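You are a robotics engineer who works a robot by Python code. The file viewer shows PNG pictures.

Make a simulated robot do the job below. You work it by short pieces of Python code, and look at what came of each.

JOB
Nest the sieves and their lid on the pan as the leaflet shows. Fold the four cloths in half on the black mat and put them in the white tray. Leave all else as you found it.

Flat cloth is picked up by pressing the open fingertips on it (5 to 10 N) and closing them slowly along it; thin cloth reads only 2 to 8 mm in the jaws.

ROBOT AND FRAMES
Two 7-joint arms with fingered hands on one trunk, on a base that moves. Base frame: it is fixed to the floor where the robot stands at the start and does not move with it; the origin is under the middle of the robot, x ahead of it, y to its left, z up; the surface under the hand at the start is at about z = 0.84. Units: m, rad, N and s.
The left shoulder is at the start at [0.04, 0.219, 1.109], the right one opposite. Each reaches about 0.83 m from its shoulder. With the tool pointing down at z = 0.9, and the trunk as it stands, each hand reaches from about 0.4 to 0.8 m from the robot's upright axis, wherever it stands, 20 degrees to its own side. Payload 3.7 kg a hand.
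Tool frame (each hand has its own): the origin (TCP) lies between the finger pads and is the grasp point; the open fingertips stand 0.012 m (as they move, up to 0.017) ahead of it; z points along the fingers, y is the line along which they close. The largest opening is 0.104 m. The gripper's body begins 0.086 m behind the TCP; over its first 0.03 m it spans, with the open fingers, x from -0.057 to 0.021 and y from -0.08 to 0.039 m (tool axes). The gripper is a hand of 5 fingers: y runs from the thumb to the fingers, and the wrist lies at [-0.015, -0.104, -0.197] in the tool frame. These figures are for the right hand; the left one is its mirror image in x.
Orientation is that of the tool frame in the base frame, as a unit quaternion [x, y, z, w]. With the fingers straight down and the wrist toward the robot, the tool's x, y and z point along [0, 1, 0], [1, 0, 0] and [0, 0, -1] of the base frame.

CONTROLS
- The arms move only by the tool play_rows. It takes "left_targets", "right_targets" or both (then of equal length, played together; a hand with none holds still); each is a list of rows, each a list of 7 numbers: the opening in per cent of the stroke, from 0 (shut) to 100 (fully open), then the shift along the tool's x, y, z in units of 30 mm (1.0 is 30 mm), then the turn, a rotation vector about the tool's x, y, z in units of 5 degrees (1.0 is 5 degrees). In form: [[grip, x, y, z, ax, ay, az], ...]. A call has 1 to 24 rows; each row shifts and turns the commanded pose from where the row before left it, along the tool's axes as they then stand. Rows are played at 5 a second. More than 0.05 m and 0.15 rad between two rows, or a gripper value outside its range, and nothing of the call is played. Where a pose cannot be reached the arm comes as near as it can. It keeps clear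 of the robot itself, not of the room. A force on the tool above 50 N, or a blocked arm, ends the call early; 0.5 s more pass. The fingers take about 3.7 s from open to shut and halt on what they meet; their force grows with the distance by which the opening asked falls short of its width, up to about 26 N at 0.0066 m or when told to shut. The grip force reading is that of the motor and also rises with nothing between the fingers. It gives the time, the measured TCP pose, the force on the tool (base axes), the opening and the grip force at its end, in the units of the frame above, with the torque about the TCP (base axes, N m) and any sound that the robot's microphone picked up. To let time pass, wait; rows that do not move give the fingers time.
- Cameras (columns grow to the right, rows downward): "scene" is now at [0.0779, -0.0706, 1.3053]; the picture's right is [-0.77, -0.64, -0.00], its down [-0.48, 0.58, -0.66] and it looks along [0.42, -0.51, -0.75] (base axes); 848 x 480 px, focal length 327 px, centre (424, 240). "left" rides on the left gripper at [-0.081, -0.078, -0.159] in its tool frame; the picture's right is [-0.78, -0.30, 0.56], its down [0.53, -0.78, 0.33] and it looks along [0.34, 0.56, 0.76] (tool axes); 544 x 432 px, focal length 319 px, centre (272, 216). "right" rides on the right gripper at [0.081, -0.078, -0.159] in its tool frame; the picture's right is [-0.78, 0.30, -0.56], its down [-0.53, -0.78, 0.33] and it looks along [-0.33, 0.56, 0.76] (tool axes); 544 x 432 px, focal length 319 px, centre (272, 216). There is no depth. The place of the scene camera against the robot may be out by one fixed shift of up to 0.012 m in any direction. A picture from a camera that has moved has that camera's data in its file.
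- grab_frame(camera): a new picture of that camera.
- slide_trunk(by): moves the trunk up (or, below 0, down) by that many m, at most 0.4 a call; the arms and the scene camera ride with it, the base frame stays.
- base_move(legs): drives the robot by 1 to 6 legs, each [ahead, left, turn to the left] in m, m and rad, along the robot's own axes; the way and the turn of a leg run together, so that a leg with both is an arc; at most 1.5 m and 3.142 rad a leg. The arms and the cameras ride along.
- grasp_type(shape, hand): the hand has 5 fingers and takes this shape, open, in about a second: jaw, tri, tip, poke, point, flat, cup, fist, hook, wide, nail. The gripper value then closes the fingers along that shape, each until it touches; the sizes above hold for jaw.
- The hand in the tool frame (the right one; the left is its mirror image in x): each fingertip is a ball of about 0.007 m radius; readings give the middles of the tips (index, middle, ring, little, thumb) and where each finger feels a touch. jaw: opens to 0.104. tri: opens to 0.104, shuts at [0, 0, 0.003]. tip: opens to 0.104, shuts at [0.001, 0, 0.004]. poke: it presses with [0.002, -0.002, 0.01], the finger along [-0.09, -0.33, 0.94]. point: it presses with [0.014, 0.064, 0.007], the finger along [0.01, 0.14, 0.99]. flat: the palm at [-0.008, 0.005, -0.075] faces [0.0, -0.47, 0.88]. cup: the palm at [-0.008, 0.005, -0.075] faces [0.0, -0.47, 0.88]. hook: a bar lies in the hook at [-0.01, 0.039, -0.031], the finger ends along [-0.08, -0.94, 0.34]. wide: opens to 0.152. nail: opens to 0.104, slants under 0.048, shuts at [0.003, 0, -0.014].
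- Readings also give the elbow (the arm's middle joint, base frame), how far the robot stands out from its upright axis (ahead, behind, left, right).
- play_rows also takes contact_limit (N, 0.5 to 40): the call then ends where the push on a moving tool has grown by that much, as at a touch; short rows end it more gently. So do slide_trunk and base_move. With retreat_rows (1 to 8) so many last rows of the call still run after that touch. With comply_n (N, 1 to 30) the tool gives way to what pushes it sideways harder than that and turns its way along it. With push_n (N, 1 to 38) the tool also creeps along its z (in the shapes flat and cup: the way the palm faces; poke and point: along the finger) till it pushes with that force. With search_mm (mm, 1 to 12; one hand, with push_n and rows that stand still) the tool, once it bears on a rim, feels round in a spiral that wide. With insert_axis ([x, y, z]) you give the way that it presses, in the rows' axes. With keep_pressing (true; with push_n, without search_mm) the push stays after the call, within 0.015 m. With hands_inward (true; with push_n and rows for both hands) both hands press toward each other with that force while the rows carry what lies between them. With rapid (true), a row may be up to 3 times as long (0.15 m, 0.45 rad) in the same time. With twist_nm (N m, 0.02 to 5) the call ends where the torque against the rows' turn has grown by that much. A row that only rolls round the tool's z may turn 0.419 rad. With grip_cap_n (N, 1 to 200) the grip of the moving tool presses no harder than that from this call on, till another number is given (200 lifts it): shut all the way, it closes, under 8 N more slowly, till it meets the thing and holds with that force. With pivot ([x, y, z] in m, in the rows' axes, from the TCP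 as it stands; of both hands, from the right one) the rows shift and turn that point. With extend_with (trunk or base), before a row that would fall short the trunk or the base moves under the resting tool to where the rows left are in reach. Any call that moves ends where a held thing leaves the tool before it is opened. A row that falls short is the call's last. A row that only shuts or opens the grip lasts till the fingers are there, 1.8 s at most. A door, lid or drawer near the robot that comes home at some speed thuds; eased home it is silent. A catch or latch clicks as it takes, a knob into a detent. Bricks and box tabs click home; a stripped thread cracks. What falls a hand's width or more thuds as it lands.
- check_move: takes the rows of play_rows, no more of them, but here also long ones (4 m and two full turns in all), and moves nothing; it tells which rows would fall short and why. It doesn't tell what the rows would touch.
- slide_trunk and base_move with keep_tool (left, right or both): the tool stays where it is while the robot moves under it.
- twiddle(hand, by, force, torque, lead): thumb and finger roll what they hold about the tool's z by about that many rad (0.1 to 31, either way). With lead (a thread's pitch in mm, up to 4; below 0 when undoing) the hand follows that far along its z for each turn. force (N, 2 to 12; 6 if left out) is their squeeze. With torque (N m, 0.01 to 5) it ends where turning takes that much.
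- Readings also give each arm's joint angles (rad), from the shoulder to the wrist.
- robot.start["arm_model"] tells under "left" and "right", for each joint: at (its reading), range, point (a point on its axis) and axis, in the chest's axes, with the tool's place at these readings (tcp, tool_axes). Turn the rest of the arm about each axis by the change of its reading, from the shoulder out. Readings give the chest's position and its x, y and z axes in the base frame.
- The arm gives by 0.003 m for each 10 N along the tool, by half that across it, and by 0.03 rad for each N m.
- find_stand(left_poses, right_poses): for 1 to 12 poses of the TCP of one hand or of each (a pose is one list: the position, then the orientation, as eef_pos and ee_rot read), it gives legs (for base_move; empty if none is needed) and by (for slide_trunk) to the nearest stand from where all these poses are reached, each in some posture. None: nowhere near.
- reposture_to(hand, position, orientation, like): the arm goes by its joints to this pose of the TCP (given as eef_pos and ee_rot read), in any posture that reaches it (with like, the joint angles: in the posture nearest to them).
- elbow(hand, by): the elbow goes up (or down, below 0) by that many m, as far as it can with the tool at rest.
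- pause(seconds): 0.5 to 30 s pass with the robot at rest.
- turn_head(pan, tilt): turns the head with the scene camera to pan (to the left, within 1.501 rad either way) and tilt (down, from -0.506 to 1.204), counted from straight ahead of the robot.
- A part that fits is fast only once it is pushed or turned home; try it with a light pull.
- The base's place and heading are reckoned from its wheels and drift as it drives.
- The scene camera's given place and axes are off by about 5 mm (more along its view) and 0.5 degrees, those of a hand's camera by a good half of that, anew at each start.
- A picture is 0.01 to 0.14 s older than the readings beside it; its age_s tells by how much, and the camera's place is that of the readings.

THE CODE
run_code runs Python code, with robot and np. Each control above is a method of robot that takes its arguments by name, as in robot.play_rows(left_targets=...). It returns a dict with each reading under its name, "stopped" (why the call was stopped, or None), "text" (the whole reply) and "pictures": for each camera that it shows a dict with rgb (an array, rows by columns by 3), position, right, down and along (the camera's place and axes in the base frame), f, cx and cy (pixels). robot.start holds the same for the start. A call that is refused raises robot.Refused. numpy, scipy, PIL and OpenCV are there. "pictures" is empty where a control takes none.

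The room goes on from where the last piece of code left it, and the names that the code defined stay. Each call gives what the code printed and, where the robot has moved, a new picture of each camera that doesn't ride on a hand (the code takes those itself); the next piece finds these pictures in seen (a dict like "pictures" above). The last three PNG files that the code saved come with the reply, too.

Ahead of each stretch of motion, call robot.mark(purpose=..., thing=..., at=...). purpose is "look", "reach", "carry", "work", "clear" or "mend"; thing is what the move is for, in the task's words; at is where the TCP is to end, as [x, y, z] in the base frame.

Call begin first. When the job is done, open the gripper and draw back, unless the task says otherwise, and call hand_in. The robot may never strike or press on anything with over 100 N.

Request:
begin()

```text
The code runs in /workdir/runs/start0.
clock: 0.0
left_eef_pos: [0.4217, -0.0431, 1.0485]
left_ee_rot: [0.71, 0.705, -0.001, -0.002]
left_contact_force: [0.0, 0.0, 0.0]
left_wrist_torque: [0.0, 0.0, 0.0]
left_opening: 0.1038
left_finger_force: 0.1
left_shape: jaw
left_fingertips: [[-0.0064, 0.0582, 0.003], [0.0111, 0.0587, 0.0039], [0.0288, 0.0599, 0.0004], [0.0429, 0.0566, -0.0192], [0.0, -0.0595, 0.0021]]
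left_joint angles: [1.92, 0.211, -1.456, 1.869, 1.312, -1.7, 1.62]
left_elbow: [0.335, 0.2661, 1.2182]
right_eef_pos: [0.1611, -0.5708, 0.9989]
right_ee_rot: [0.707, 0.708, 0.002, 0.004]
right_contact_force: [0.0, 0.0, 0.0]
right_wrist_torque: [0.0, 0.0, 0.0]
right_opening: 0.1038
right_finger_force: 0.0
right_shape: jaw
right_fingertips: [[0.0058, 0.0576, 0.0025], [-0.0105, 0.0592, 0.0036], [-0.0283, 0.0591, 0.0003], [-0.0431, 0.0568, -0.0193], [0.0002, -0.059, 0.0023]]
right_joint angles: [2.503, 0.438, 1.431, 1.953, 1.333, 1.494, 0.737]
right_elbow: [0.2041, -0.3721, 1.3341]
trunk travel left (down, up): [-0.346, 0.126]
robot x, y, heading: [0.0006, -0.0016, 0.002]
stands out: [0.5, 0.38, 0.32, 0.64]
chest position: [0.0012, -0.0021, 1.1081]
chest axes: [[1.0, 0.0, -0.001], [0.0, 1.0, 0.0019], [0.001, -0.0019, 1.0]]
head pan, tilt: [-0.876, 0.848]
at 0 s; pictures: scene
```

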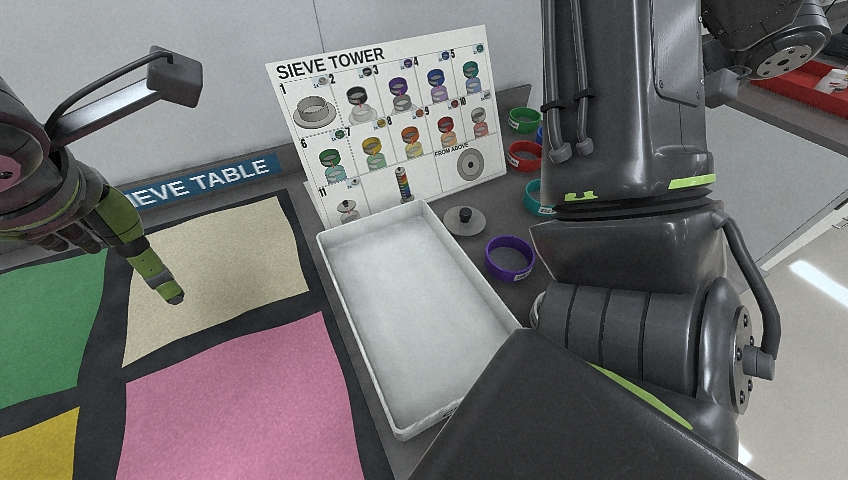

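```python
from PIL import Image
import json
print(robot.start.keys())
for k,v in robot.start.items():
    if k not in ('pictures','text'): print(k, v)
def save(p,name,scale=1,crop=None):
    im=Image.fromarray(p['rgb'])
    if crop: im=im.crop(crop)
    if scale!=1: im=im.resize((int(im.width*scale),int(im.height*scale)),Image.LANCZOS)
    im.save(name)
r=robot.grab_frame(camera='scene'); S0=r['pictures']['scene']
print({k:v for k,v in S0.items() if k!='rgb'})
save(S0,'leaf.png',4,(260,15,560,245))
L0=robot.grab_frame(camera='left')['pictures']['left']; save(L0,'l.png',2)
R0=robot.grab_frame(camera='right')['pictures']['right']; save(R0,'r.png',2)
```

```text
dict_keys(['stopped', 'text', 'clock', 'left_eef_pos', 'left_ee_rot', 'left_contact_force', 'left_wrist_torque', 'left_opening', 'left_finger_force', 'left_shape', 'left_fingertips', 'left_joint angles', 'left_elbow', 'right_eef_pos', 'right_ee_rot', 'right_contact_force', 'right_wrist_torque', 'right_opening', 'right_finger_force', 'right_shape', 'right_fingertips', 'right_joint angles', 'right_elbow', 'trunk travel left (down, up)', 'robot x, y, heading', 'stands out', 'chest position', 'chest axes', 'head pan, tilt', 'pictures', 'arm_model'])
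stopped None
clock 0.0
left_eef_pos [0.4217, -0.0431, 1.0485]
left_ee_rot [0.71, 0.705, -0.001, -0.002]
left_contact_force [0.0, 0.0, 0.0]
left_wrist_torque [0.0, 0.0, 0.0]
left_opening 0.1038
left_finger_force 0.1
left_shape jaw
left_fingertips [[-0.0064, 0.0582, 0.003], [0.0111, 0.0587, 0.0039], [0.0288, 0.0599, 0.0004], [0.0429, 0.0566, -0.0192], [0.0, -0.0595, 0.0021]]
left_joint angles [1.92, 0.211, -1.456, 1.869, 1.312, -1.7, 1.62]
left_elbow [0.335, 0.2661, 1.2182]
right_eef_pos [0.1611, -0.5708, 0.9989]
right_ee_rot [0.707, 0.708, 0.002, 0.004]
right_contact_force [0.0, 0.0, 0.0]
right_wrist_torque [0.0, 0.0, 0.0]
right_opening 0.1038
right_finger_force 0.0
right_shape jaw
right_fingertips [[0.0058, 0.0576, 0.0025], [-0.0105, 0.0592, 0.0036], [-0.0283, 0.0591, 0.0003], [-0.0431, 0.0568, -0.0193], [0.0002, -0.059, 0.0023]]
right_joint angles [2.503, 0.438, 1.431, 1.953, 1.333, 1.494, 0.737]
right_elbow [0.2041, -0.3721, 1.3341]
trunk travel left (down, up) [-0.346, 0.126]
robot x, y, heading [0.0006, -0.0016, 0.002]
stands out [0.5, 0.38, 0.32, 0.64]
chest position [0.0012, -0.0021, 1.1081]
chest axes [[1.0, 0.0, -0.001], [0.0, 1.0, 0.0019], [0.001, -0.0019, 1.0]]
head pan, tilt [-0.876, 0.848]
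arm_model {'left': {'at': [1.92021, 0.21049, -1.45491, 1.86995, 1.31179, -1.6996, 1.62001], 'range': [[-1.15192, 2.96706], [-0.40143, 2.56563], [-2.56563, 2.56563], [0.03491, 2.51327], [-2.86234, 2.86234], [-2.00713, 2.00713], [-3.00197, 3.00197]], 'point': [[0.0389, 0.1528, 0.0003], [0.0389, 0.2213, 0.0002], [0.1263, 0.2412, 0.0321], [0.3334, 0.2683, 0.1102], [0.3404, 0.1739, 0.1247], [0.316, -0.0231, 0.1396], [0.349, -0.0234, 0.0956]], 'axis': [[0.0, -1.0, 0.0019], [-0.3432, 0.0018, 0.9392], [-0.9185, -0.2096, -0.3353], [0.3636, -0.1149, -0.9244], [0.1223, 0.9897, -0.0749], [-0.7995, 0.0535, -0.5982], [-0.5989, 0.0049, 0.8008]], 'slides': [False, False, False, False, False, False, False], 'tcp': [0.4197, -0.0391, -0.058], 'tool_axes': [[0.0063, 1.0, -0.0014], [1.0, -0.0063, -0.0036], [-0.0036, -0.0013, -1.0]]}, 'right': {'at': [2.50333, 0.43825, 1.43152, 1.95372, 1.33273, 1.4933, 0.73723], 'range': [[-1.15192, 2.96706], [-0.40143, 2.56563], [-2.56563, 2.56563], [0.03491, 2.51327], [-2.86234, 2.86234], [-2.00713, 2.00713], [-3.00197, 3.00197]], 'point': [[0.0389, -0.1485, 0.0009], [0.0389, -0.217, 0.001], [0.0902, -0.2572, 0.0704], [0.2026, -0.3691, 0.2271], [0.1596, -0.4468, 0.1912], [0.0527, -0.581, 0.0902], [0.0863, -0.5813, 0.0466]], 'axis': [[0.0, -1.0, 0.0019], [0.8038, -0.0012, -0.595], [0.5387, -0.4229, 0.7286], [0.7609, -0.1269, -0.6363], [-0.5367, -0.6742, -0.5074], [0.5338, -0.737, 0.4146], [0.6099, -0.0041, -0.7924]], 'slides': [False, False, False, False, False, False, False], 'tcp': [0.1591, -0.5671, -0.1061], 'tool_axes': [[-0.0014, 1.0, -0.0062], [0.9999, 0.0015, 0.0102], [0.0102, -0.0062, -0.9999]]}}
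{'position': array([ 0.0779, -0.0706,  1.3053]), 'right': array([-7.687e-01, -6.396e-01, -5.000e-04]), 'down': array([-0.4801,  0.5774, -0.6604]), 'along': array([ 0.4227, -0.5074, -0.7509]), 'f': 327.0, 'cx': 424.0, 'cy': 240.0, 'age_s': 0.115}
at 0 s; pictures: leaf.png, l.png, r.png
```

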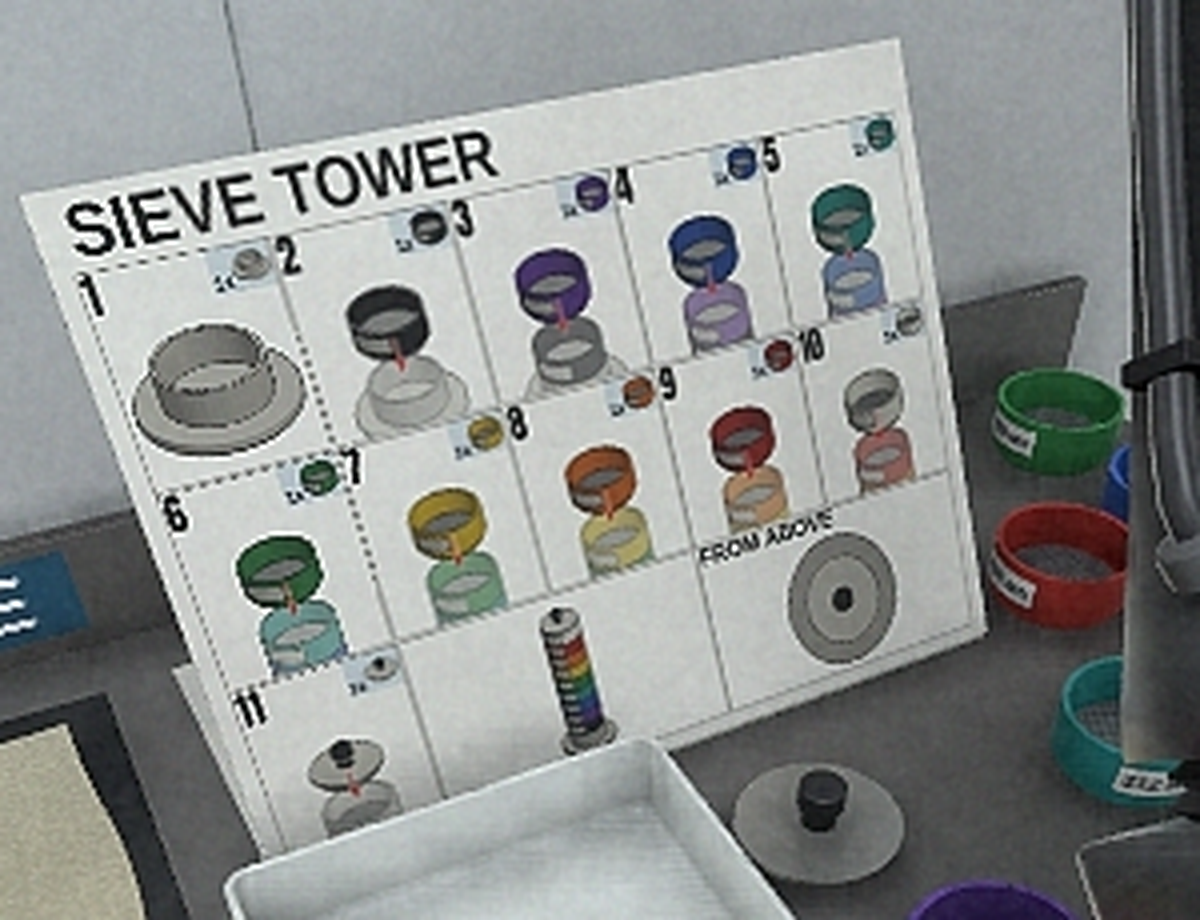

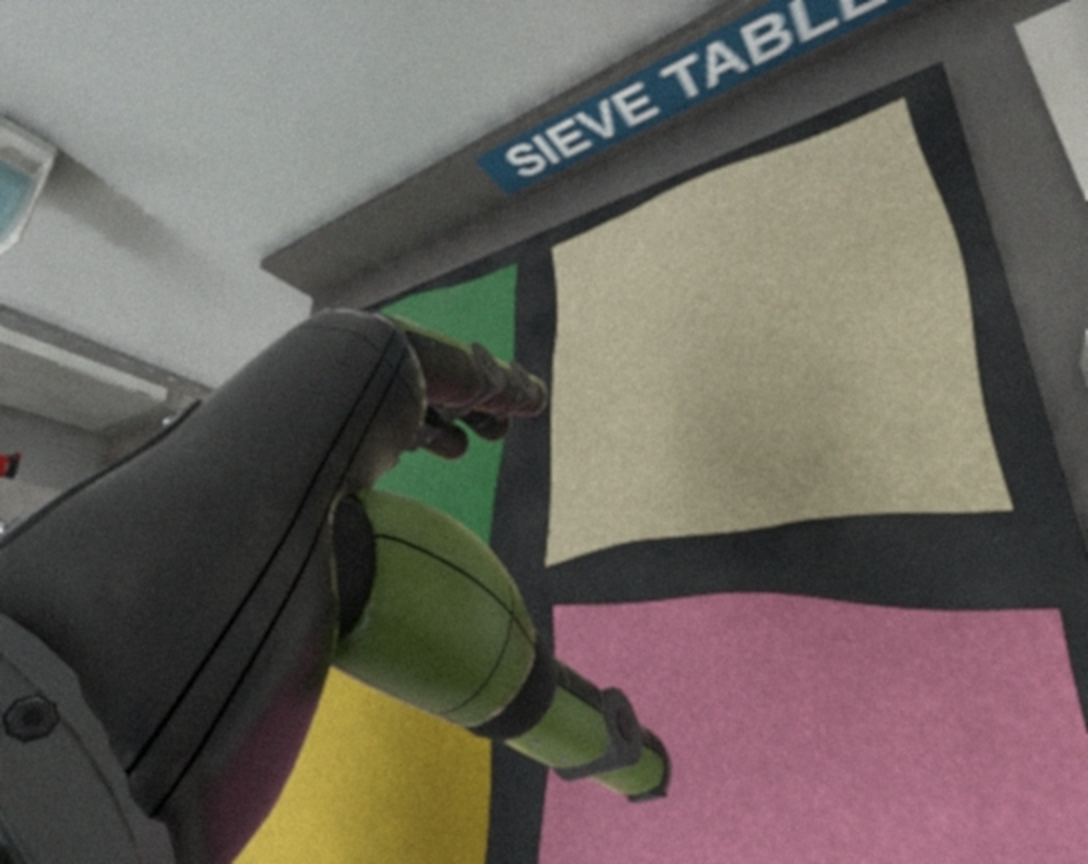

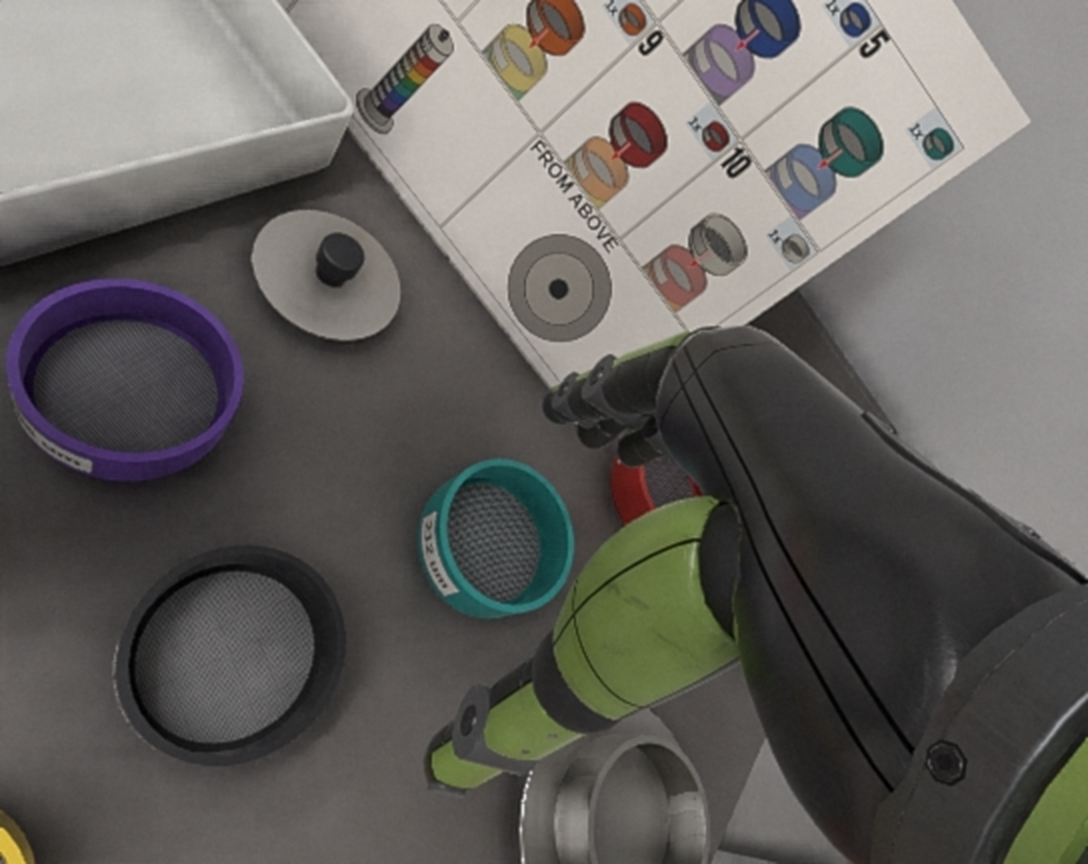

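```python
import cv2
from scipy.spatial.transform import Rotation as Rot
def ray(p,u,v):
    d=np.array(p['along'])+np.array(p['right'])*(u-p['cx'])/p['f']+np.array(p['down'])*(v-p['cy'])/p['f']
    return np.array(p['position']),d
def bp(p,u,v,z=0.84):
    o,d=ray(p,u,v); return o+d*(z-o[2])/d[2]
def proj(p,X):
    X=np.asarray(X,float); d=X-np.array(p['position'])
    zz=d@np.array(p['along'])
    return np.stack([p['cx']+p['f']*(d@np.array(p['right']))/zz,p['cy']+p['f']*(d@np.array(p['down']))/zz],-1)
def ortho(p,xr,yr,z=0.84,res=0.001,grid=0.1,name=None):
    # image: up = +x, left = +y
    xs=np.arange(xr[1],xr[0],-res); ys=np.arange(yr[1],yr[0],-res)
    X,Y=np.meshgrid(xs,ys,indexing='ij')
    P=np.stack([X,Y,np.full_like(X,z)],-1)
    uv=proj(p,P).astype(np.float32)
    zz=(P-np.array(p['position']))@np.array(p['along'])
    uv[zz<0.01]=-100
    im=cv2.remap(p['rgb'],uv[...,0],uv[...,1],cv2.INTER_CUBIC)
    im=np.ascontiguousarray(im)
    if grid:
        for x in np.arange(np.ceil(xr[0]/grid)*grid,xr[1],grid):
            i=int(round((xr[1]-x)/res)); ov=im.copy(); cv2.line(ov,(0,i),(im.shape[1],i),(255,255,0),1); im=cv2.addWeighted(ov,.4,im,.6,0); cv2.putText(im,'%.2f'%x,(2,i-2),0,0.4,(255,255,0),1)
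        for y in np.arange(np.ceil(yr[0]/grid)*grid,yr[1],grid):
            j=int(round((yr[1]-y)/res)); ov=im.copy(); cv2.line(ov,(j,0),(j,im.shape[0]),(255,255,0),1); im=cv2.addWeighted(ov,.4,im,.6,0); cv2.putText(im,'%.2f'%y,(j+2,12),0,0.4,(255,255,0),1)
    if name: Image.fromarray(im).save(name)
    return im
ortho(S0,(-0.2,0.9),(-1.1,0.3),res=0.0013,name='a.png')
ortho(L0,(-0.2,0.9),(-1.1,0.3),res=0.0013,name='b.png')
ortho(R0,(-0.2,0.9),(-1.1,0.3),res=0.0013,name='c.png');
```

```text
at 0 s; pictures: a.png, b.png, c.png
```

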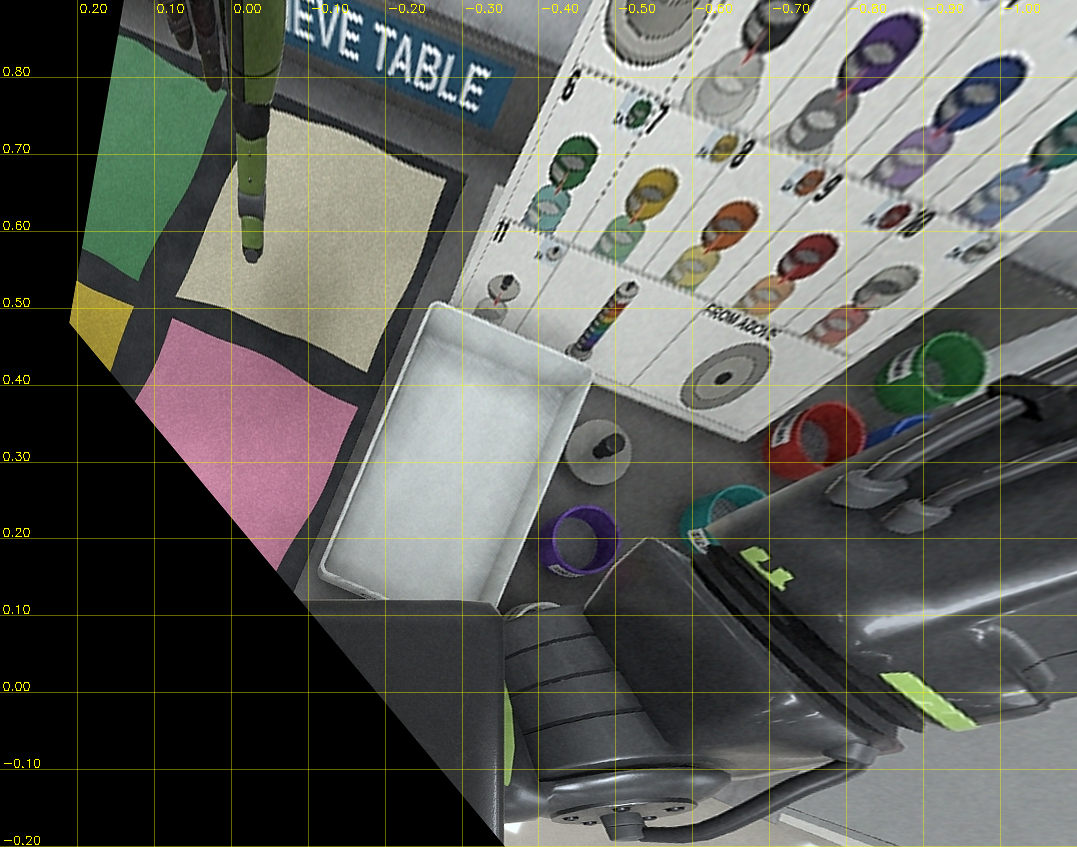

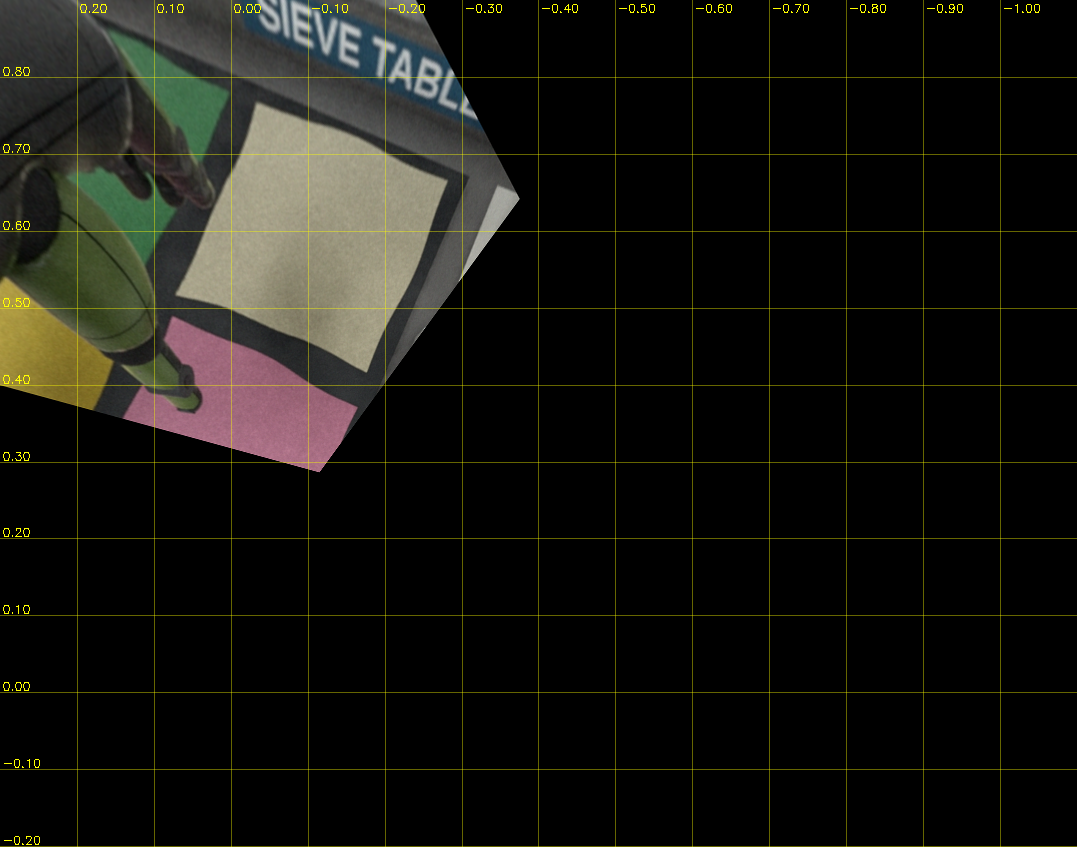

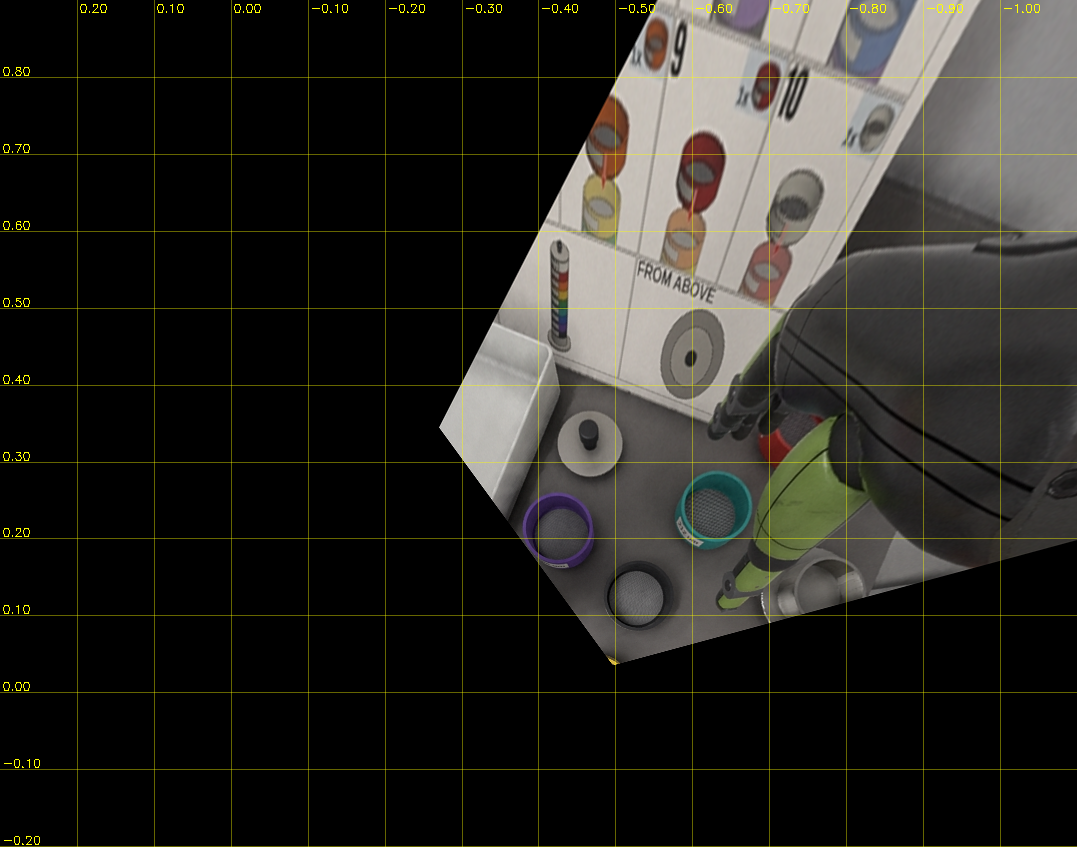

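```python
robot.mark(purpose='look',thing='table, mat and cloths',at=[0.4217,-0.0431,1.0485])
r=robot.turn_head(pan=0.1,tilt=1.05)
print(r['text'])
S1=robot.grab_frame(camera='scene')['pictures']['scene']
print({k:v for k,v in S1.items() if k!='rgb'})
ortho(S1,(-0.2,1.1),(-0.7,0.8),res=0.0014,name='a.png');
```

```text
clock: 1.6
left_eef_pos: [0.4219, -0.0433, 1.0485]
left_ee_rot: [0.71, 0.705, -0.001, -0.004]
left_contact_force: [0.0, 0.1, 0.1]
left_wrist_torque: [-0.01, 0.01, 0.0]
left_opening: 0.1038
left_finger_force: 0.0
left_shape: jaw
left_fingertips: [[-0.0064, 0.0582, 0.003], [0.0111, 0.0587, 0.0039], [0.0288, 0.0599, 0.0004], [0.0429, 0.0566, -0.0192], [0.0, -0.0595, 0.0021]]
left_joint angles: [1.92, 0.209, -1.456, 1.868, 1.312, -1.7, 1.618]
left_elbow: [0.335, 0.2661, 1.2182]
right_eef_pos: [0.1615, -0.5711, 0.9986]
right_ee_rot: [0.707, 0.708, 0.002, 0.003]
right_contact_force: [-0.2, -0.1, 0.0]
right_wrist_torque: [0.01, -0.03, 0.0]
right_opening: 0.1038
right_finger_force: 0.1
right_shape: jaw
right_fingertips: [[0.0058, 0.0576, 0.0025], [-0.0105, 0.0592, 0.0036], [-0.0283, 0.0591, 0.0003], [-0.0431, 0.0568, -0.0193], [0.0002, -0.059, 0.0023]]
right_joint angles: [2.503, 0.44, 1.433, 1.951, 1.333, 1.492, 0.74]
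right_elbow: [0.2041, -0.3721, 1.3341]
trunk travel left (down, up): [-0.346, 0.126]
robot x, y, heading: [0.0006, -0.0016, 0.002]
stands out: [0.5, 0.38, 0.32, 0.64]
chest position: [0.0012, -0.002, 1.1081]
chest axes: [[1.0, 0.0, -0.001], [0.0, 1.0, 0.0019], [0.001, -0.0019, 1.0]]
head pan, tilt: [0.099, 1.049]
{'position': array([0.0951, 0.0049, 1.2889]), 'right': array([ 0.0996, -0.995 , -0.002 ]), 'down': array([-0.8633, -0.0854, -0.4974]), 'along': array([ 0.4948,  0.0513, -0.8675]), 'f': 327.0, 'cx': 424.0, 'cy': 240.0, 'age_s': 0.099}
at 2 s; pictures: scene, a.png
```

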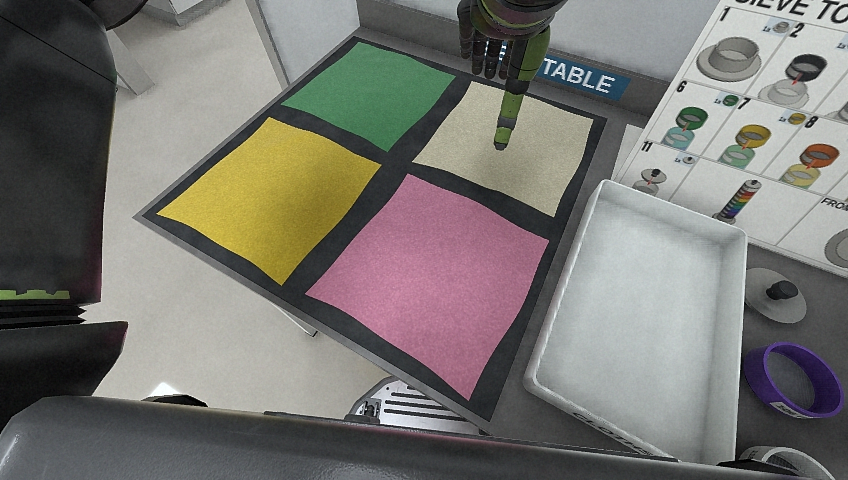

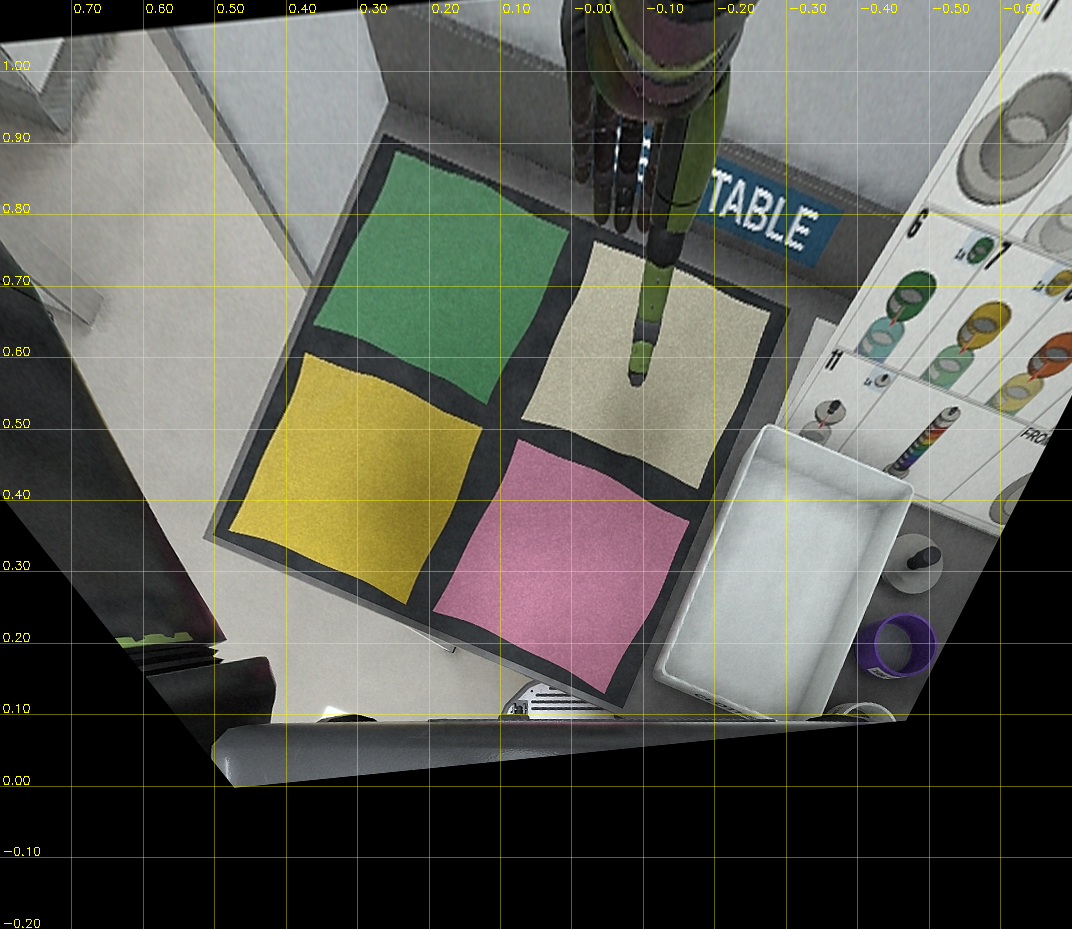

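```python
AM=robot.start['arm_model']
def fk(hand,q,full=False):
    m=AM[hand]; R=np.eye(3); t=np.zeros(3); pts=[]; axs=[]
    for i in range(7):
        a=np.array(m['axis'][i]); a=a/np.linalg.norm(a); p=np.array(m['point'][i])
        pts.append(R@p+t); axs.append(R@a)
        Ri=Rot.from_rotvec(a*(q[i]-m['at'][i])).as_matrix()
        t=R@(p-Ri@p)+t; R=R@Ri
    T=np.array(m['tool_axes']).T
    U,_,V=np.linalg.svd(T); T=U@V
    if full: return R@np.array(m['tcp'])+t,R@T,np.array(pts),np.array(axs)
    return R@np.array(m['tcp'])+t,R@T
def ik(hand,p,Rt,q0,it=150,mid_w=0.02):
    rg=np.array(AM[hand]['range']); q=np.array(q0,float); mid=rg.mean(1); half=(rg[:,1]-rg[:,0])/2
    for k in range(it):
        x,R,pts,axs=fk(hand,q,True)
        e=np.r_[p-x,0.25*Rot.from_matrix(Rt@R.T).as_rotvec()]
        J=np.r_[np.cross(axs,x-pts).T,0.25*axs.T]
        Ji=J.T@np.linalg.inv(J@J.T+1e-4*np.eye(6))
        dq=Ji@e
        if k<it-20: dq+=(np.eye(7)-Ji@J)@(-0.3*((q-mid)/half)**5)
        n=np.abs(dq).max()
        if n>0.2: dq*=0.2/n
        q=np.clip(q+dq,rg[:,0]+0.02,rg[:,1]-0.02)
    x,R=fk(hand,q)
    return q,np.linalg.norm(p-x),np.linalg.norm(Rot.from_matrix(Rt@R.T).as_rotvec())
def Rdown(yaw,pitch=0,roll=0):
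    # yaw: heading of tool y (thumb->fingers); pitch>0: fingers lean forward (tool z toward +y_h)
    R0=np.array([[0,1,0],[1,0,0],[0,0,-1.]]).T
    return Rot.from_euler('z',yaw).as_matrix()@Rot.from_euler('y',-pitch).as_matrix()@Rot.from_euler('x',roll).as_matrix()@R0
for h in ('left','right'):
    x,R,pts,axs=fk(h,AM[h]['at'],True); print(h,pts.round(3)); print(np.linalg.norm(pts[3]-pts[1]),np.linalg.norm(pts[5]-pts[3]))
TH=-0.407
def uv(x,y): return np.array([np.cos(TH)*x+np.sin(TH)*y,-np.sin(TH)*x+np.cos(TH)*y])
def xy(u,v): return np.array([np.cos(TH)*u-np.sin(TH)*v,np.sin(TH)*u+np.cos(TH)*v])
# reach map of the right hand, chest frame, tool down
q0=AM['right']['at']
for dz in (-0.245,-0.37,0.05,-0.08):
  print('dz',dz)
  for X in (0.8,0.75,0.7,0.6,0.5,0.4,0.3,0.2):
    s='%.2f: '%X
    for Y in (0.1,0,-0.1,-0.2,-0.3,-0.4,-0.5):
        ok=''
        for yaw in (0.8,0.4,0,-0.4):
            q,ep,er=ik('right',np.array([X,Y,dz]),Rdown(yaw),q0,it=60)
            ok+='o' if ep<0.002 and er<0.02 else '.'
        s+=ok+' '
    print(s)
```

```text
left [[ 0.039  0.153  0.   ]
 [ 0.039  0.221  0.   ]
 [ 0.126  0.241  0.032]
 [ 0.333  0.268  0.11 ]
 [ 0.34   0.174  0.125]
 [ 0.316 -0.023  0.14 ]
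 [ 0.349 -0.023  0.096]]
0.3178667173517857 0.2933957736573586
right [[ 0.039 -0.148  0.001]
 [ 0.039 -0.217  0.001]
 [ 0.09  -0.257  0.07 ]
 [ 0.203 -0.369  0.227]
 [ 0.16  -0.447  0.191]
 [ 0.053 -0.581  0.09 ]
 [ 0.086 -0.581  0.047]]
0.3178888327701997 0.2934505580161673
dz -0.245
0.80: .... .... .... .... .... .... .... 
0.75: .... .... .... ..o. .... .... .... 
0.70: .... .... o... oo.. .ooo ..oo .... 
0.60: .... .... .... o... oooo oooo .ooo 
0.50: .... .... .... o... ooo. oooo oooo 
0.40: .... .... .... .... ooo. oooo oooo 
0.30: .... .... .... .... o... ooo. oooo 
0.20: .... .... .... .... .... oo.. oooo 
dz -0.37
0.80: .... .... .... .... .... .... .... 
0.75: .... .... .... .... .... .... .... 
0.70: .... .... .o.. .oo. .oo. ...o .... 
0.60: .... .... .... o... ooo. oooo .ooo 
0.50: .... .... .... o... ooo. oooo oooo 
0.40: .... .... .... .... ooo. oooo oooo 
0.30: .... .... .... .... ooo. oooo oooo 
0.20: .... .... .... .... oo.. oooo oooo 
dz 0.05
0.80: .... .... .... .... .... .... .... 
0.75: .... .... .... .... .... .... .... 
0.70: .... .... .... ..o. .... .... .... 
0.60: .... .... .... o... ooo. .ooo ..oo 
0.50: .... .... .... .... oo.. ooo. oooo 
0.40: .... .... .... .... o... ooo. oooo 
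0.30: .... .... .... .... .... oooo oooo 
0.20: oooo oooo .... .... .... oooo oooo 
dz -0.08
0.80: .... .... .... .... .... .... .... 
0.75: .... .... .... .... .... .... .... 
0.70: .... .... o... oo.. .ooo ..oo .... 
0.60: .... .... .... o... oo.. oooo .ooo 
0.50: .... .... .... o... ooo. ooo. oooo 
0.40: .... .... .... .... ooo. ooo. oooo 
0.30: .... .... .... .... oo.. ooo. oooo 
0.20: oooo ..oo .... .... .... ooo. oooo
at 2 s; pictures: none, as the robot has not moved
```

```python
rng=np.random.default_rng(0)
rg=np.array(AM['right']['range'])
def margin(q): return np.min(np.minimum(q-rg[:,0],rg[:,1]-q))
for P,yaw in (([0.42,0.04,-0.06],0),([0.5,-0.2,-0.245],0),([0.5,-0.2,-0.245],0.5),([0.5,-0.35,0.0],0),([0.35,-0.05,-0.245],0.5)):
    sols=[]
    for k in range(25):
        q,ep,er=ik('right',np.array(P),Rdown(yaw),rng.uniform(rg[:,0],rg[:,1]),it=100)
        if ep<0.002 and er<0.02: sols.append(q)
    sols.sort(key=lambda q:-margin(q))
    print(P,yaw,len(sols))
    for q in sols[:8]:
        print('   ',q.round(2),round(margin(q),2),fk('right',q,True)[2][3].round(2))
```

```text
[0.42, 0.04, -0.06] 0 5
    [ 2.18  0.22 -1.72  1.88 -1.65  1.43 -1.46] 0.58 [ 0.3  -0.27  0.18]
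    [ 2.18  0.22 -1.72  1.88 -1.65  1.43 -1.46] 0.58 [ 0.3  -0.27  0.18]
    [ 2.18  0.22 -1.72  1.88 -1.65  1.43 -1.46] 0.58 [ 0.3  -0.27  0.18]
    [ 2.18  0.22 -1.72  1.88 -1.65  1.43 -1.46] 0.58 [ 0.3  -0.27  0.18]
    [ 2.13  0.22 -1.67  1.88  1.45 -1.48  1.67] 0.52 [ 0.31 -0.27  0.17]
[0.5, -0.2, -0.245] 0 10
    [ 1.28  0.94 -1.38  2.02  0.82 -1.3   1.13] 0.5 [ 0.24 -0.46 -0.05]
    [ 1.29  0.94 -1.4   2.02  0.82 -1.29  1.14] 0.5 [ 0.24 -0.46 -0.05]
    [ 1.31  0.94 -1.42  2.02  0.83 -1.28  1.15] 0.5 [ 0.24 -0.46 -0.05]
    [-1.01  2.44  0.65  2.02  0.95 -0.77  1.62] 0.12 [ 0.26 -0.41  0.12]
    [-1.01  2.44  0.65  2.02  0.95 -0.77  1.62] 0.12 [ 0.26 -0.41  0.12]
    [-1.01  2.44  0.65  2.02  0.95 -0.77  1.62] 0.12 [ 0.26 -0.41  0.12]
    [-1.    2.45  0.64  2.02 -2.2   0.76 -1.51] 0.11 [ 0.26 -0.41  0.13]
    [-1.    2.45  0.64  2.02 -2.2   0.76 -1.51] 0.11 [ 0.26 -0.41  0.13]
[0.5, -0.2, -0.245] 0.5 13
    [ 0.87  0.9  -0.83  1.92  1.03 -1.24  0.32] 0.59 [ 0.21 -0.46 -0.12]
    [ 0.91  0.92 -0.89  1.92  1.05 -1.2   0.34] 0.59 [ 0.21 -0.46 -0.11]
    [ 0.98  0.95 -0.98  1.92  1.07 -1.16  0.37] 0.59 [ 0.21 -0.47 -0.1 ]
    [ 0.99  0.96 -1.    1.92  1.07 -1.15  0.37] 0.59 [ 0.21 -0.47 -0.1 ]
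    [ 1.22  1.01 -1.3   1.92  1.13 -1.02  0.45] 0.59 [ 0.21 -0.48 -0.06]
    [ 1.57  1.02 -1.73  1.92 -1.95  0.84 -2.6 ] 0.41 [ 0.22 -0.48 -0.  ]
    [ 1.55  1.03 -1.71  1.92 -1.95  0.85 -2.6 ] 0.4 [ 0.22 -0.48 -0.  ]
    [ 1.55  1.03 -1.71  1.92 -1.95  0.85 -2.6 ] 0.4 [ 0.22 -0.48 -0.  ]
[0.5, -0.35, 0.0] 0 10
    [ 1.95  1.15 -1.41  1.7   1.45 -1.5   0.54] 0.5 [ 0.17 -0.5   0.06]
    [ 1.93  1.15 -1.38  1.7   1.45 -1.51  0.54] 0.5 [ 0.18 -0.5   0.06]
    [-0.45  2.12  0.72  1.7   1.78 -1.11  0.52] 0.45 [ 0.13 -0.48  0.15]
    [-0.45  2.12  0.72  1.7   1.78 -1.11  0.52] 0.45 [ 0.13 -0.48  0.15]
    [ 2.02  1.16 -1.5   1.7  -1.66  1.47 -2.6 ] 0.41 [ 0.17 -0.5   0.07]
    [ 2.02  1.16 -1.5   1.7  -1.66  1.47 -2.6 ] 0.41 [ 0.17 -0.5   0.07]
    [ 2.02  1.16 -1.5   1.7  -1.66  1.47 -2.6 ] 0.41 [ 0.17 -0.5   0.07]
    [ 2.02  1.16 -1.5   1.7  -1.66  1.47 -2.6 ] 0.41 [ 0.17 -0.5   0.07]
[0.35, -0.05, -0.245] 0.5 11
    [ 1.51  0.69 -1.72  2.42 -2.38  1.3  -1.78] 0.09 [ 0.3  -0.4  -0.02]
    [ 1.5   0.69 -1.72  2.42 -2.38  1.3  -1.78] 0.09 [ 0.3  -0.4  -0.02]
    [ 1.5   0.69 -1.71  2.42 -2.38  1.31 -1.79] 0.09 [ 0.3  -0.4  -0.02]
    [ 1.17  0.68 -1.37  2.42  0.72 -1.49  1.15] 0.09 [ 0.28 -0.4  -0.1 ]
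    [ 1.24  0.69 -1.45  2.42  0.73 -1.45  1.19] 0.09 [ 0.28 -0.4  -0.08]
    [ 1.3   0.7  -1.51  2.42  0.74 -1.42  1.23] 0.09 [ 0.29 -0.41 -0.07]
    [ 1.31  0.7  -1.52  2.42  0.74 -1.41  1.24] 0.09 [ 0.29 -0.41 -0.06]
    [ 1.32  0.7  -1.53  2.42  0.75 -1.41  1.24] 0.09 [ 0.29 -0.41 -0.06]
at 2 s; pictures: none, as the robot has not moved
```

```python
QN=np.array([1.29,0.94,-1.4,2.02,0.82,-1.29,1.14])
for dz in (-0.245,-0.37,0.05,-0.08):
  print('dz',dz,'   Y=0.1,0,..-0.5 ; yaw .8,.4,0,-.4')
  for X in (0.8,0.75,0.7,0.6,0.5,0.4,0.35,0.3,0.2):
    s='%.2f: '%X
    for Y in (0.1,0,-0.1,-0.2,-0.3,-0.4,-0.5):
        ok=''
        for yaw in (0.8,0.4,0,-0.4):
            q,ep,er=ik('right',np.array([X,Y,dz]),Rdown(yaw),QN,it=50)
            ok+=('o' if margin(q)>0.15 else '-') if ep<0.002 and er<0.02 else '.'
        s+=ok+' '
    print(s)
```

```text
dz -0.245    Y=0.1,0,..-0.5 ; yaw .8,.4,0,-.4
0.80: .... .... .... .... .... .... .... 
0.75: .... .... .... ..o- ...- .... .... 
0.70: .... .oo- oooo oooo .ooo ..oo .... 
0.60: oooo oooo oooo oooo oooo oooo .ooo 
0.50: oooo oooo oooo oooo oooo oooo oooo 
0.40: oooo oooo oooo oo-- oooo oooo oooo 
0.35: oooo oooo ---- -... o--. ooo- oooo 
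0.30: ooo- ---o .... .... -... oo-. oooo 
0.20: --.. .... .... .... .... o-.. ooo- 
dz -0.37    Y=0.1,0,..-0.5 ; yaw .8,.4,0,-.4
0.80: .... .... .... .... .... .... .... 
0.75: .... .... .... .... .... .... .... 
0.70: .... .... .ooo .ooo .-oo ...o .... 
0.60: ooo- oooo oooo oooo oooo oooo .ooo 
0.50: oooo oooo oooo oooo oooo oooo oooo 
0.40: oooo oooo oooo oooo oooo oooo oooo 
0.35: ooo- ooo- ooo- oooo oooo oooo oooo 
0.30: oo-- oo-- ---. o--- oo-- oooo oooo 
0.20: o-.. --o- ...- .... --.. oo-- oooo 
dz 0.05    Y=0.1,0,..-0.5 ; yaw .8,.4,0,-.4
0.80: .... .... .... .... .... .... .... 
0.75: .... .... .... .... .... .... .... 
0.70: .... .... .... ..o- ...- .... .... 
0.60: oo-. oooo oooo oooo oooo .ooo ..oo 
0.50: oooo oooo oooo oooo oooo oooo oooo 
0.40: oooo oooo oooo oooo oooo ooo- -ooo 
0.35: oooo oooo oooo oooo ooo- ooo- -oo- 
0.30: oooo oooo oooo ooo- oo-- oo-. .ooo 
0.20: oooo oooo --oo o--- o-.. oooo oooo 
dz -0.08    Y=0.1,0,..-0.5 ; yaw .8,.4,0,-.4
0.80: .... .... .... .... .... .... .... 
0.75: .... .... .... .... .... .... .... 
0.70: .... .oo. -ooo -ooo .ooo ..oo .... 
0.60: ooo- oooo oooo oooo oooo oooo .ooo 
0.50: oooo oooo oooo oooo oooo oooo oooo 
0.40: oooo oooo oooo oooo oooo oooo oooo 
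0.35: oooo oooo o--o o--- oo-- oooo oooo 
0.30: oooo --oo -..- -... o-.. ooo- oooo 
0.20: ooo- ..-o .... .... .... oo-. oooo
at 2 s; pictures: none, as the robot has not moved
```

```python
import time
ST={}
def upd(r):
    global ST
    ST=r
    return r
def brief(r,hand='right'):
    print('t',r['clock'],'stop',r['stopped'],'| pos',r[hand+'_eef_pos'],'F',r[hand+'_contact_force'],'T',r[hand+'_wrist_torque'],'open',r[hand+'_opening'],'ff',r[hand+'_finger_force'])
def leg_to(x,y,h,cur):
    x0,y0,h0=cur; d=np.array([x-x0,y-y0]); th=h-h0; a=h0+th/2
    l=np.array([[np.cos(a),np.sin(a)],[-np.sin(a),np.cos(a)]])@d/np.sinc(th/2/np.pi)
    return [float(l[0]),float(l[1]),float(th)]
tgt=xy(-0.10,-0.33)
leg=leg_to(tgt[0],tgt[1],TH,r['robot x, y, heading']); print(leg)
robot.mark(purpose='reach',thing='sieves',at=[float(v) for v in np.r_[xy(0.06,-0.9),1.0]])
r=upd(robot.base_move(legs=[leg],keep_tool='left')); print(r['text'])
r=upd(robot.turn_head(pan=-0.35,tilt=0.85))
```

```text
[-0.16700299043871905, -0.30348012754439924, -0.409]
clock: 9.3
left_eef_pos: [0.4321, -0.0469, 1.0485]
left_ee_rot: [0.719, 0.695, -0.002, -0.003]
left_contact_force: [-0.1, -0.1, 0.2]
left_wrist_torque: [0.02, 0.01, 0.01]
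left_opening: 0.1038
left_finger_force: 0.0
left_shape: jaw
left_fingertips: [[-0.0064, 0.0582, 0.003], [0.0111, 0.0587, 0.0039], [0.0288, 0.0599, 0.0004], [0.0429, 0.0566, -0.0192], [0.0, -0.0595, 0.0021]]
left_joint angles: [1.831, 1.281, -1.44, 1.655, 1.237, -1.478, 0.737]
left_elbow: [0.1322, 0.1589, 1.1389]
right_eef_pos: [-0.3138, -0.8324, 0.9994]
right_ee_rot: [0.843, 0.538, 0.001, 0.003]
right_contact_force: [0.0, -0.1, -0.2]
right_wrist_torque: [0.01, -0.01, 0.01]
right_opening: 0.1038
right_finger_force: 0.0
right_shape: jaw
right_fingertips: [[0.0058, 0.0576, 0.0025], [-0.0105, 0.0592, 0.0036], [-0.0283, 0.0591, 0.0003], [-0.0431, 0.0568, -0.0193], [0.0002, -0.059, 0.0023]]
right_joint angles: [2.503, 0.442, 1.431, 1.948, 1.332, 1.494, 0.742]
right_elbow: [-0.1909, -0.672, 1.3328]
trunk travel left (down, up): [-0.345, 0.126]
robot x, y, heading: [-0.2194, -0.2496, -0.434]
stands out: [0.57, 0.38, 0.58, 0.64]
chest position: [-0.2178, -0.2485, 1.1074]
chest axes: [[0.9062, -0.4228, -0.0006], [0.4228, 0.9062, -0.0002], [0.0006, -0.0001, 1.0]]
head pan, tilt: [0.099, 1.049]
at 11 s; pictures: scene
```

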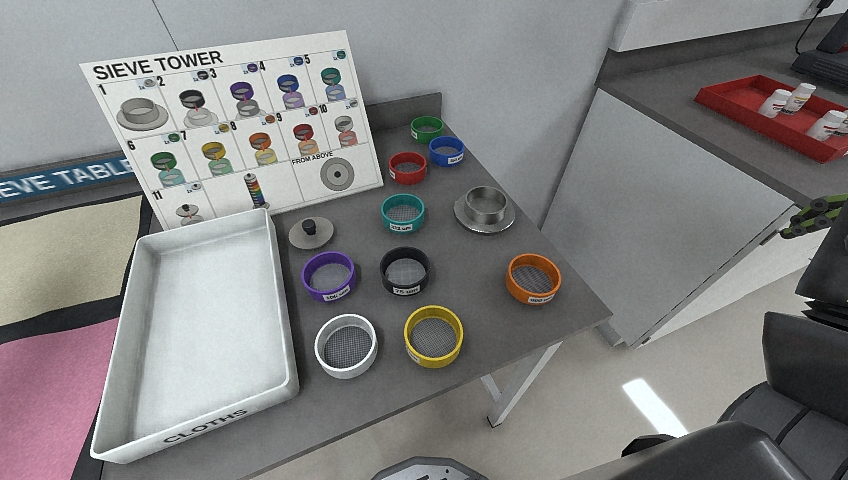

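```python
def avg_frame(cam,n=6):
    ps=[robot.grab_frame(camera=cam)['pictures'][cam] for i in range(n)]
    p=dict(ps[-1]); p['rgb']=np.mean([q['rgb'] for q in ps],0).round().astype(np.uint8); return p
S2=avg_frame('scene',8)
print({k:v for k,v in S2.items() if k!='rgb'})
save(S2,'a.png',4,(280,100,580,390))
save(S2,'b.png',4,(75,25,395,235))
ortho(S2,(-0.2,0.7),(-1.05,-0.05),res=0.001,name='c.png');
```

```text
{'position': array([-0.1369, -0.3195,  1.3048]), 'right': array([-7.077e-01, -7.065e-01,  3.000e-04]), 'down': array([-0.5304,  0.531 , -0.6609]), 'along': array([ 0.4667, -0.4679, -0.7505]), 'f': 327.0, 'cx': 424.0, 'cy': 240.0, 'age_s': 0.109}
at 11 s; pictures: a.png, b.png, c.png
```

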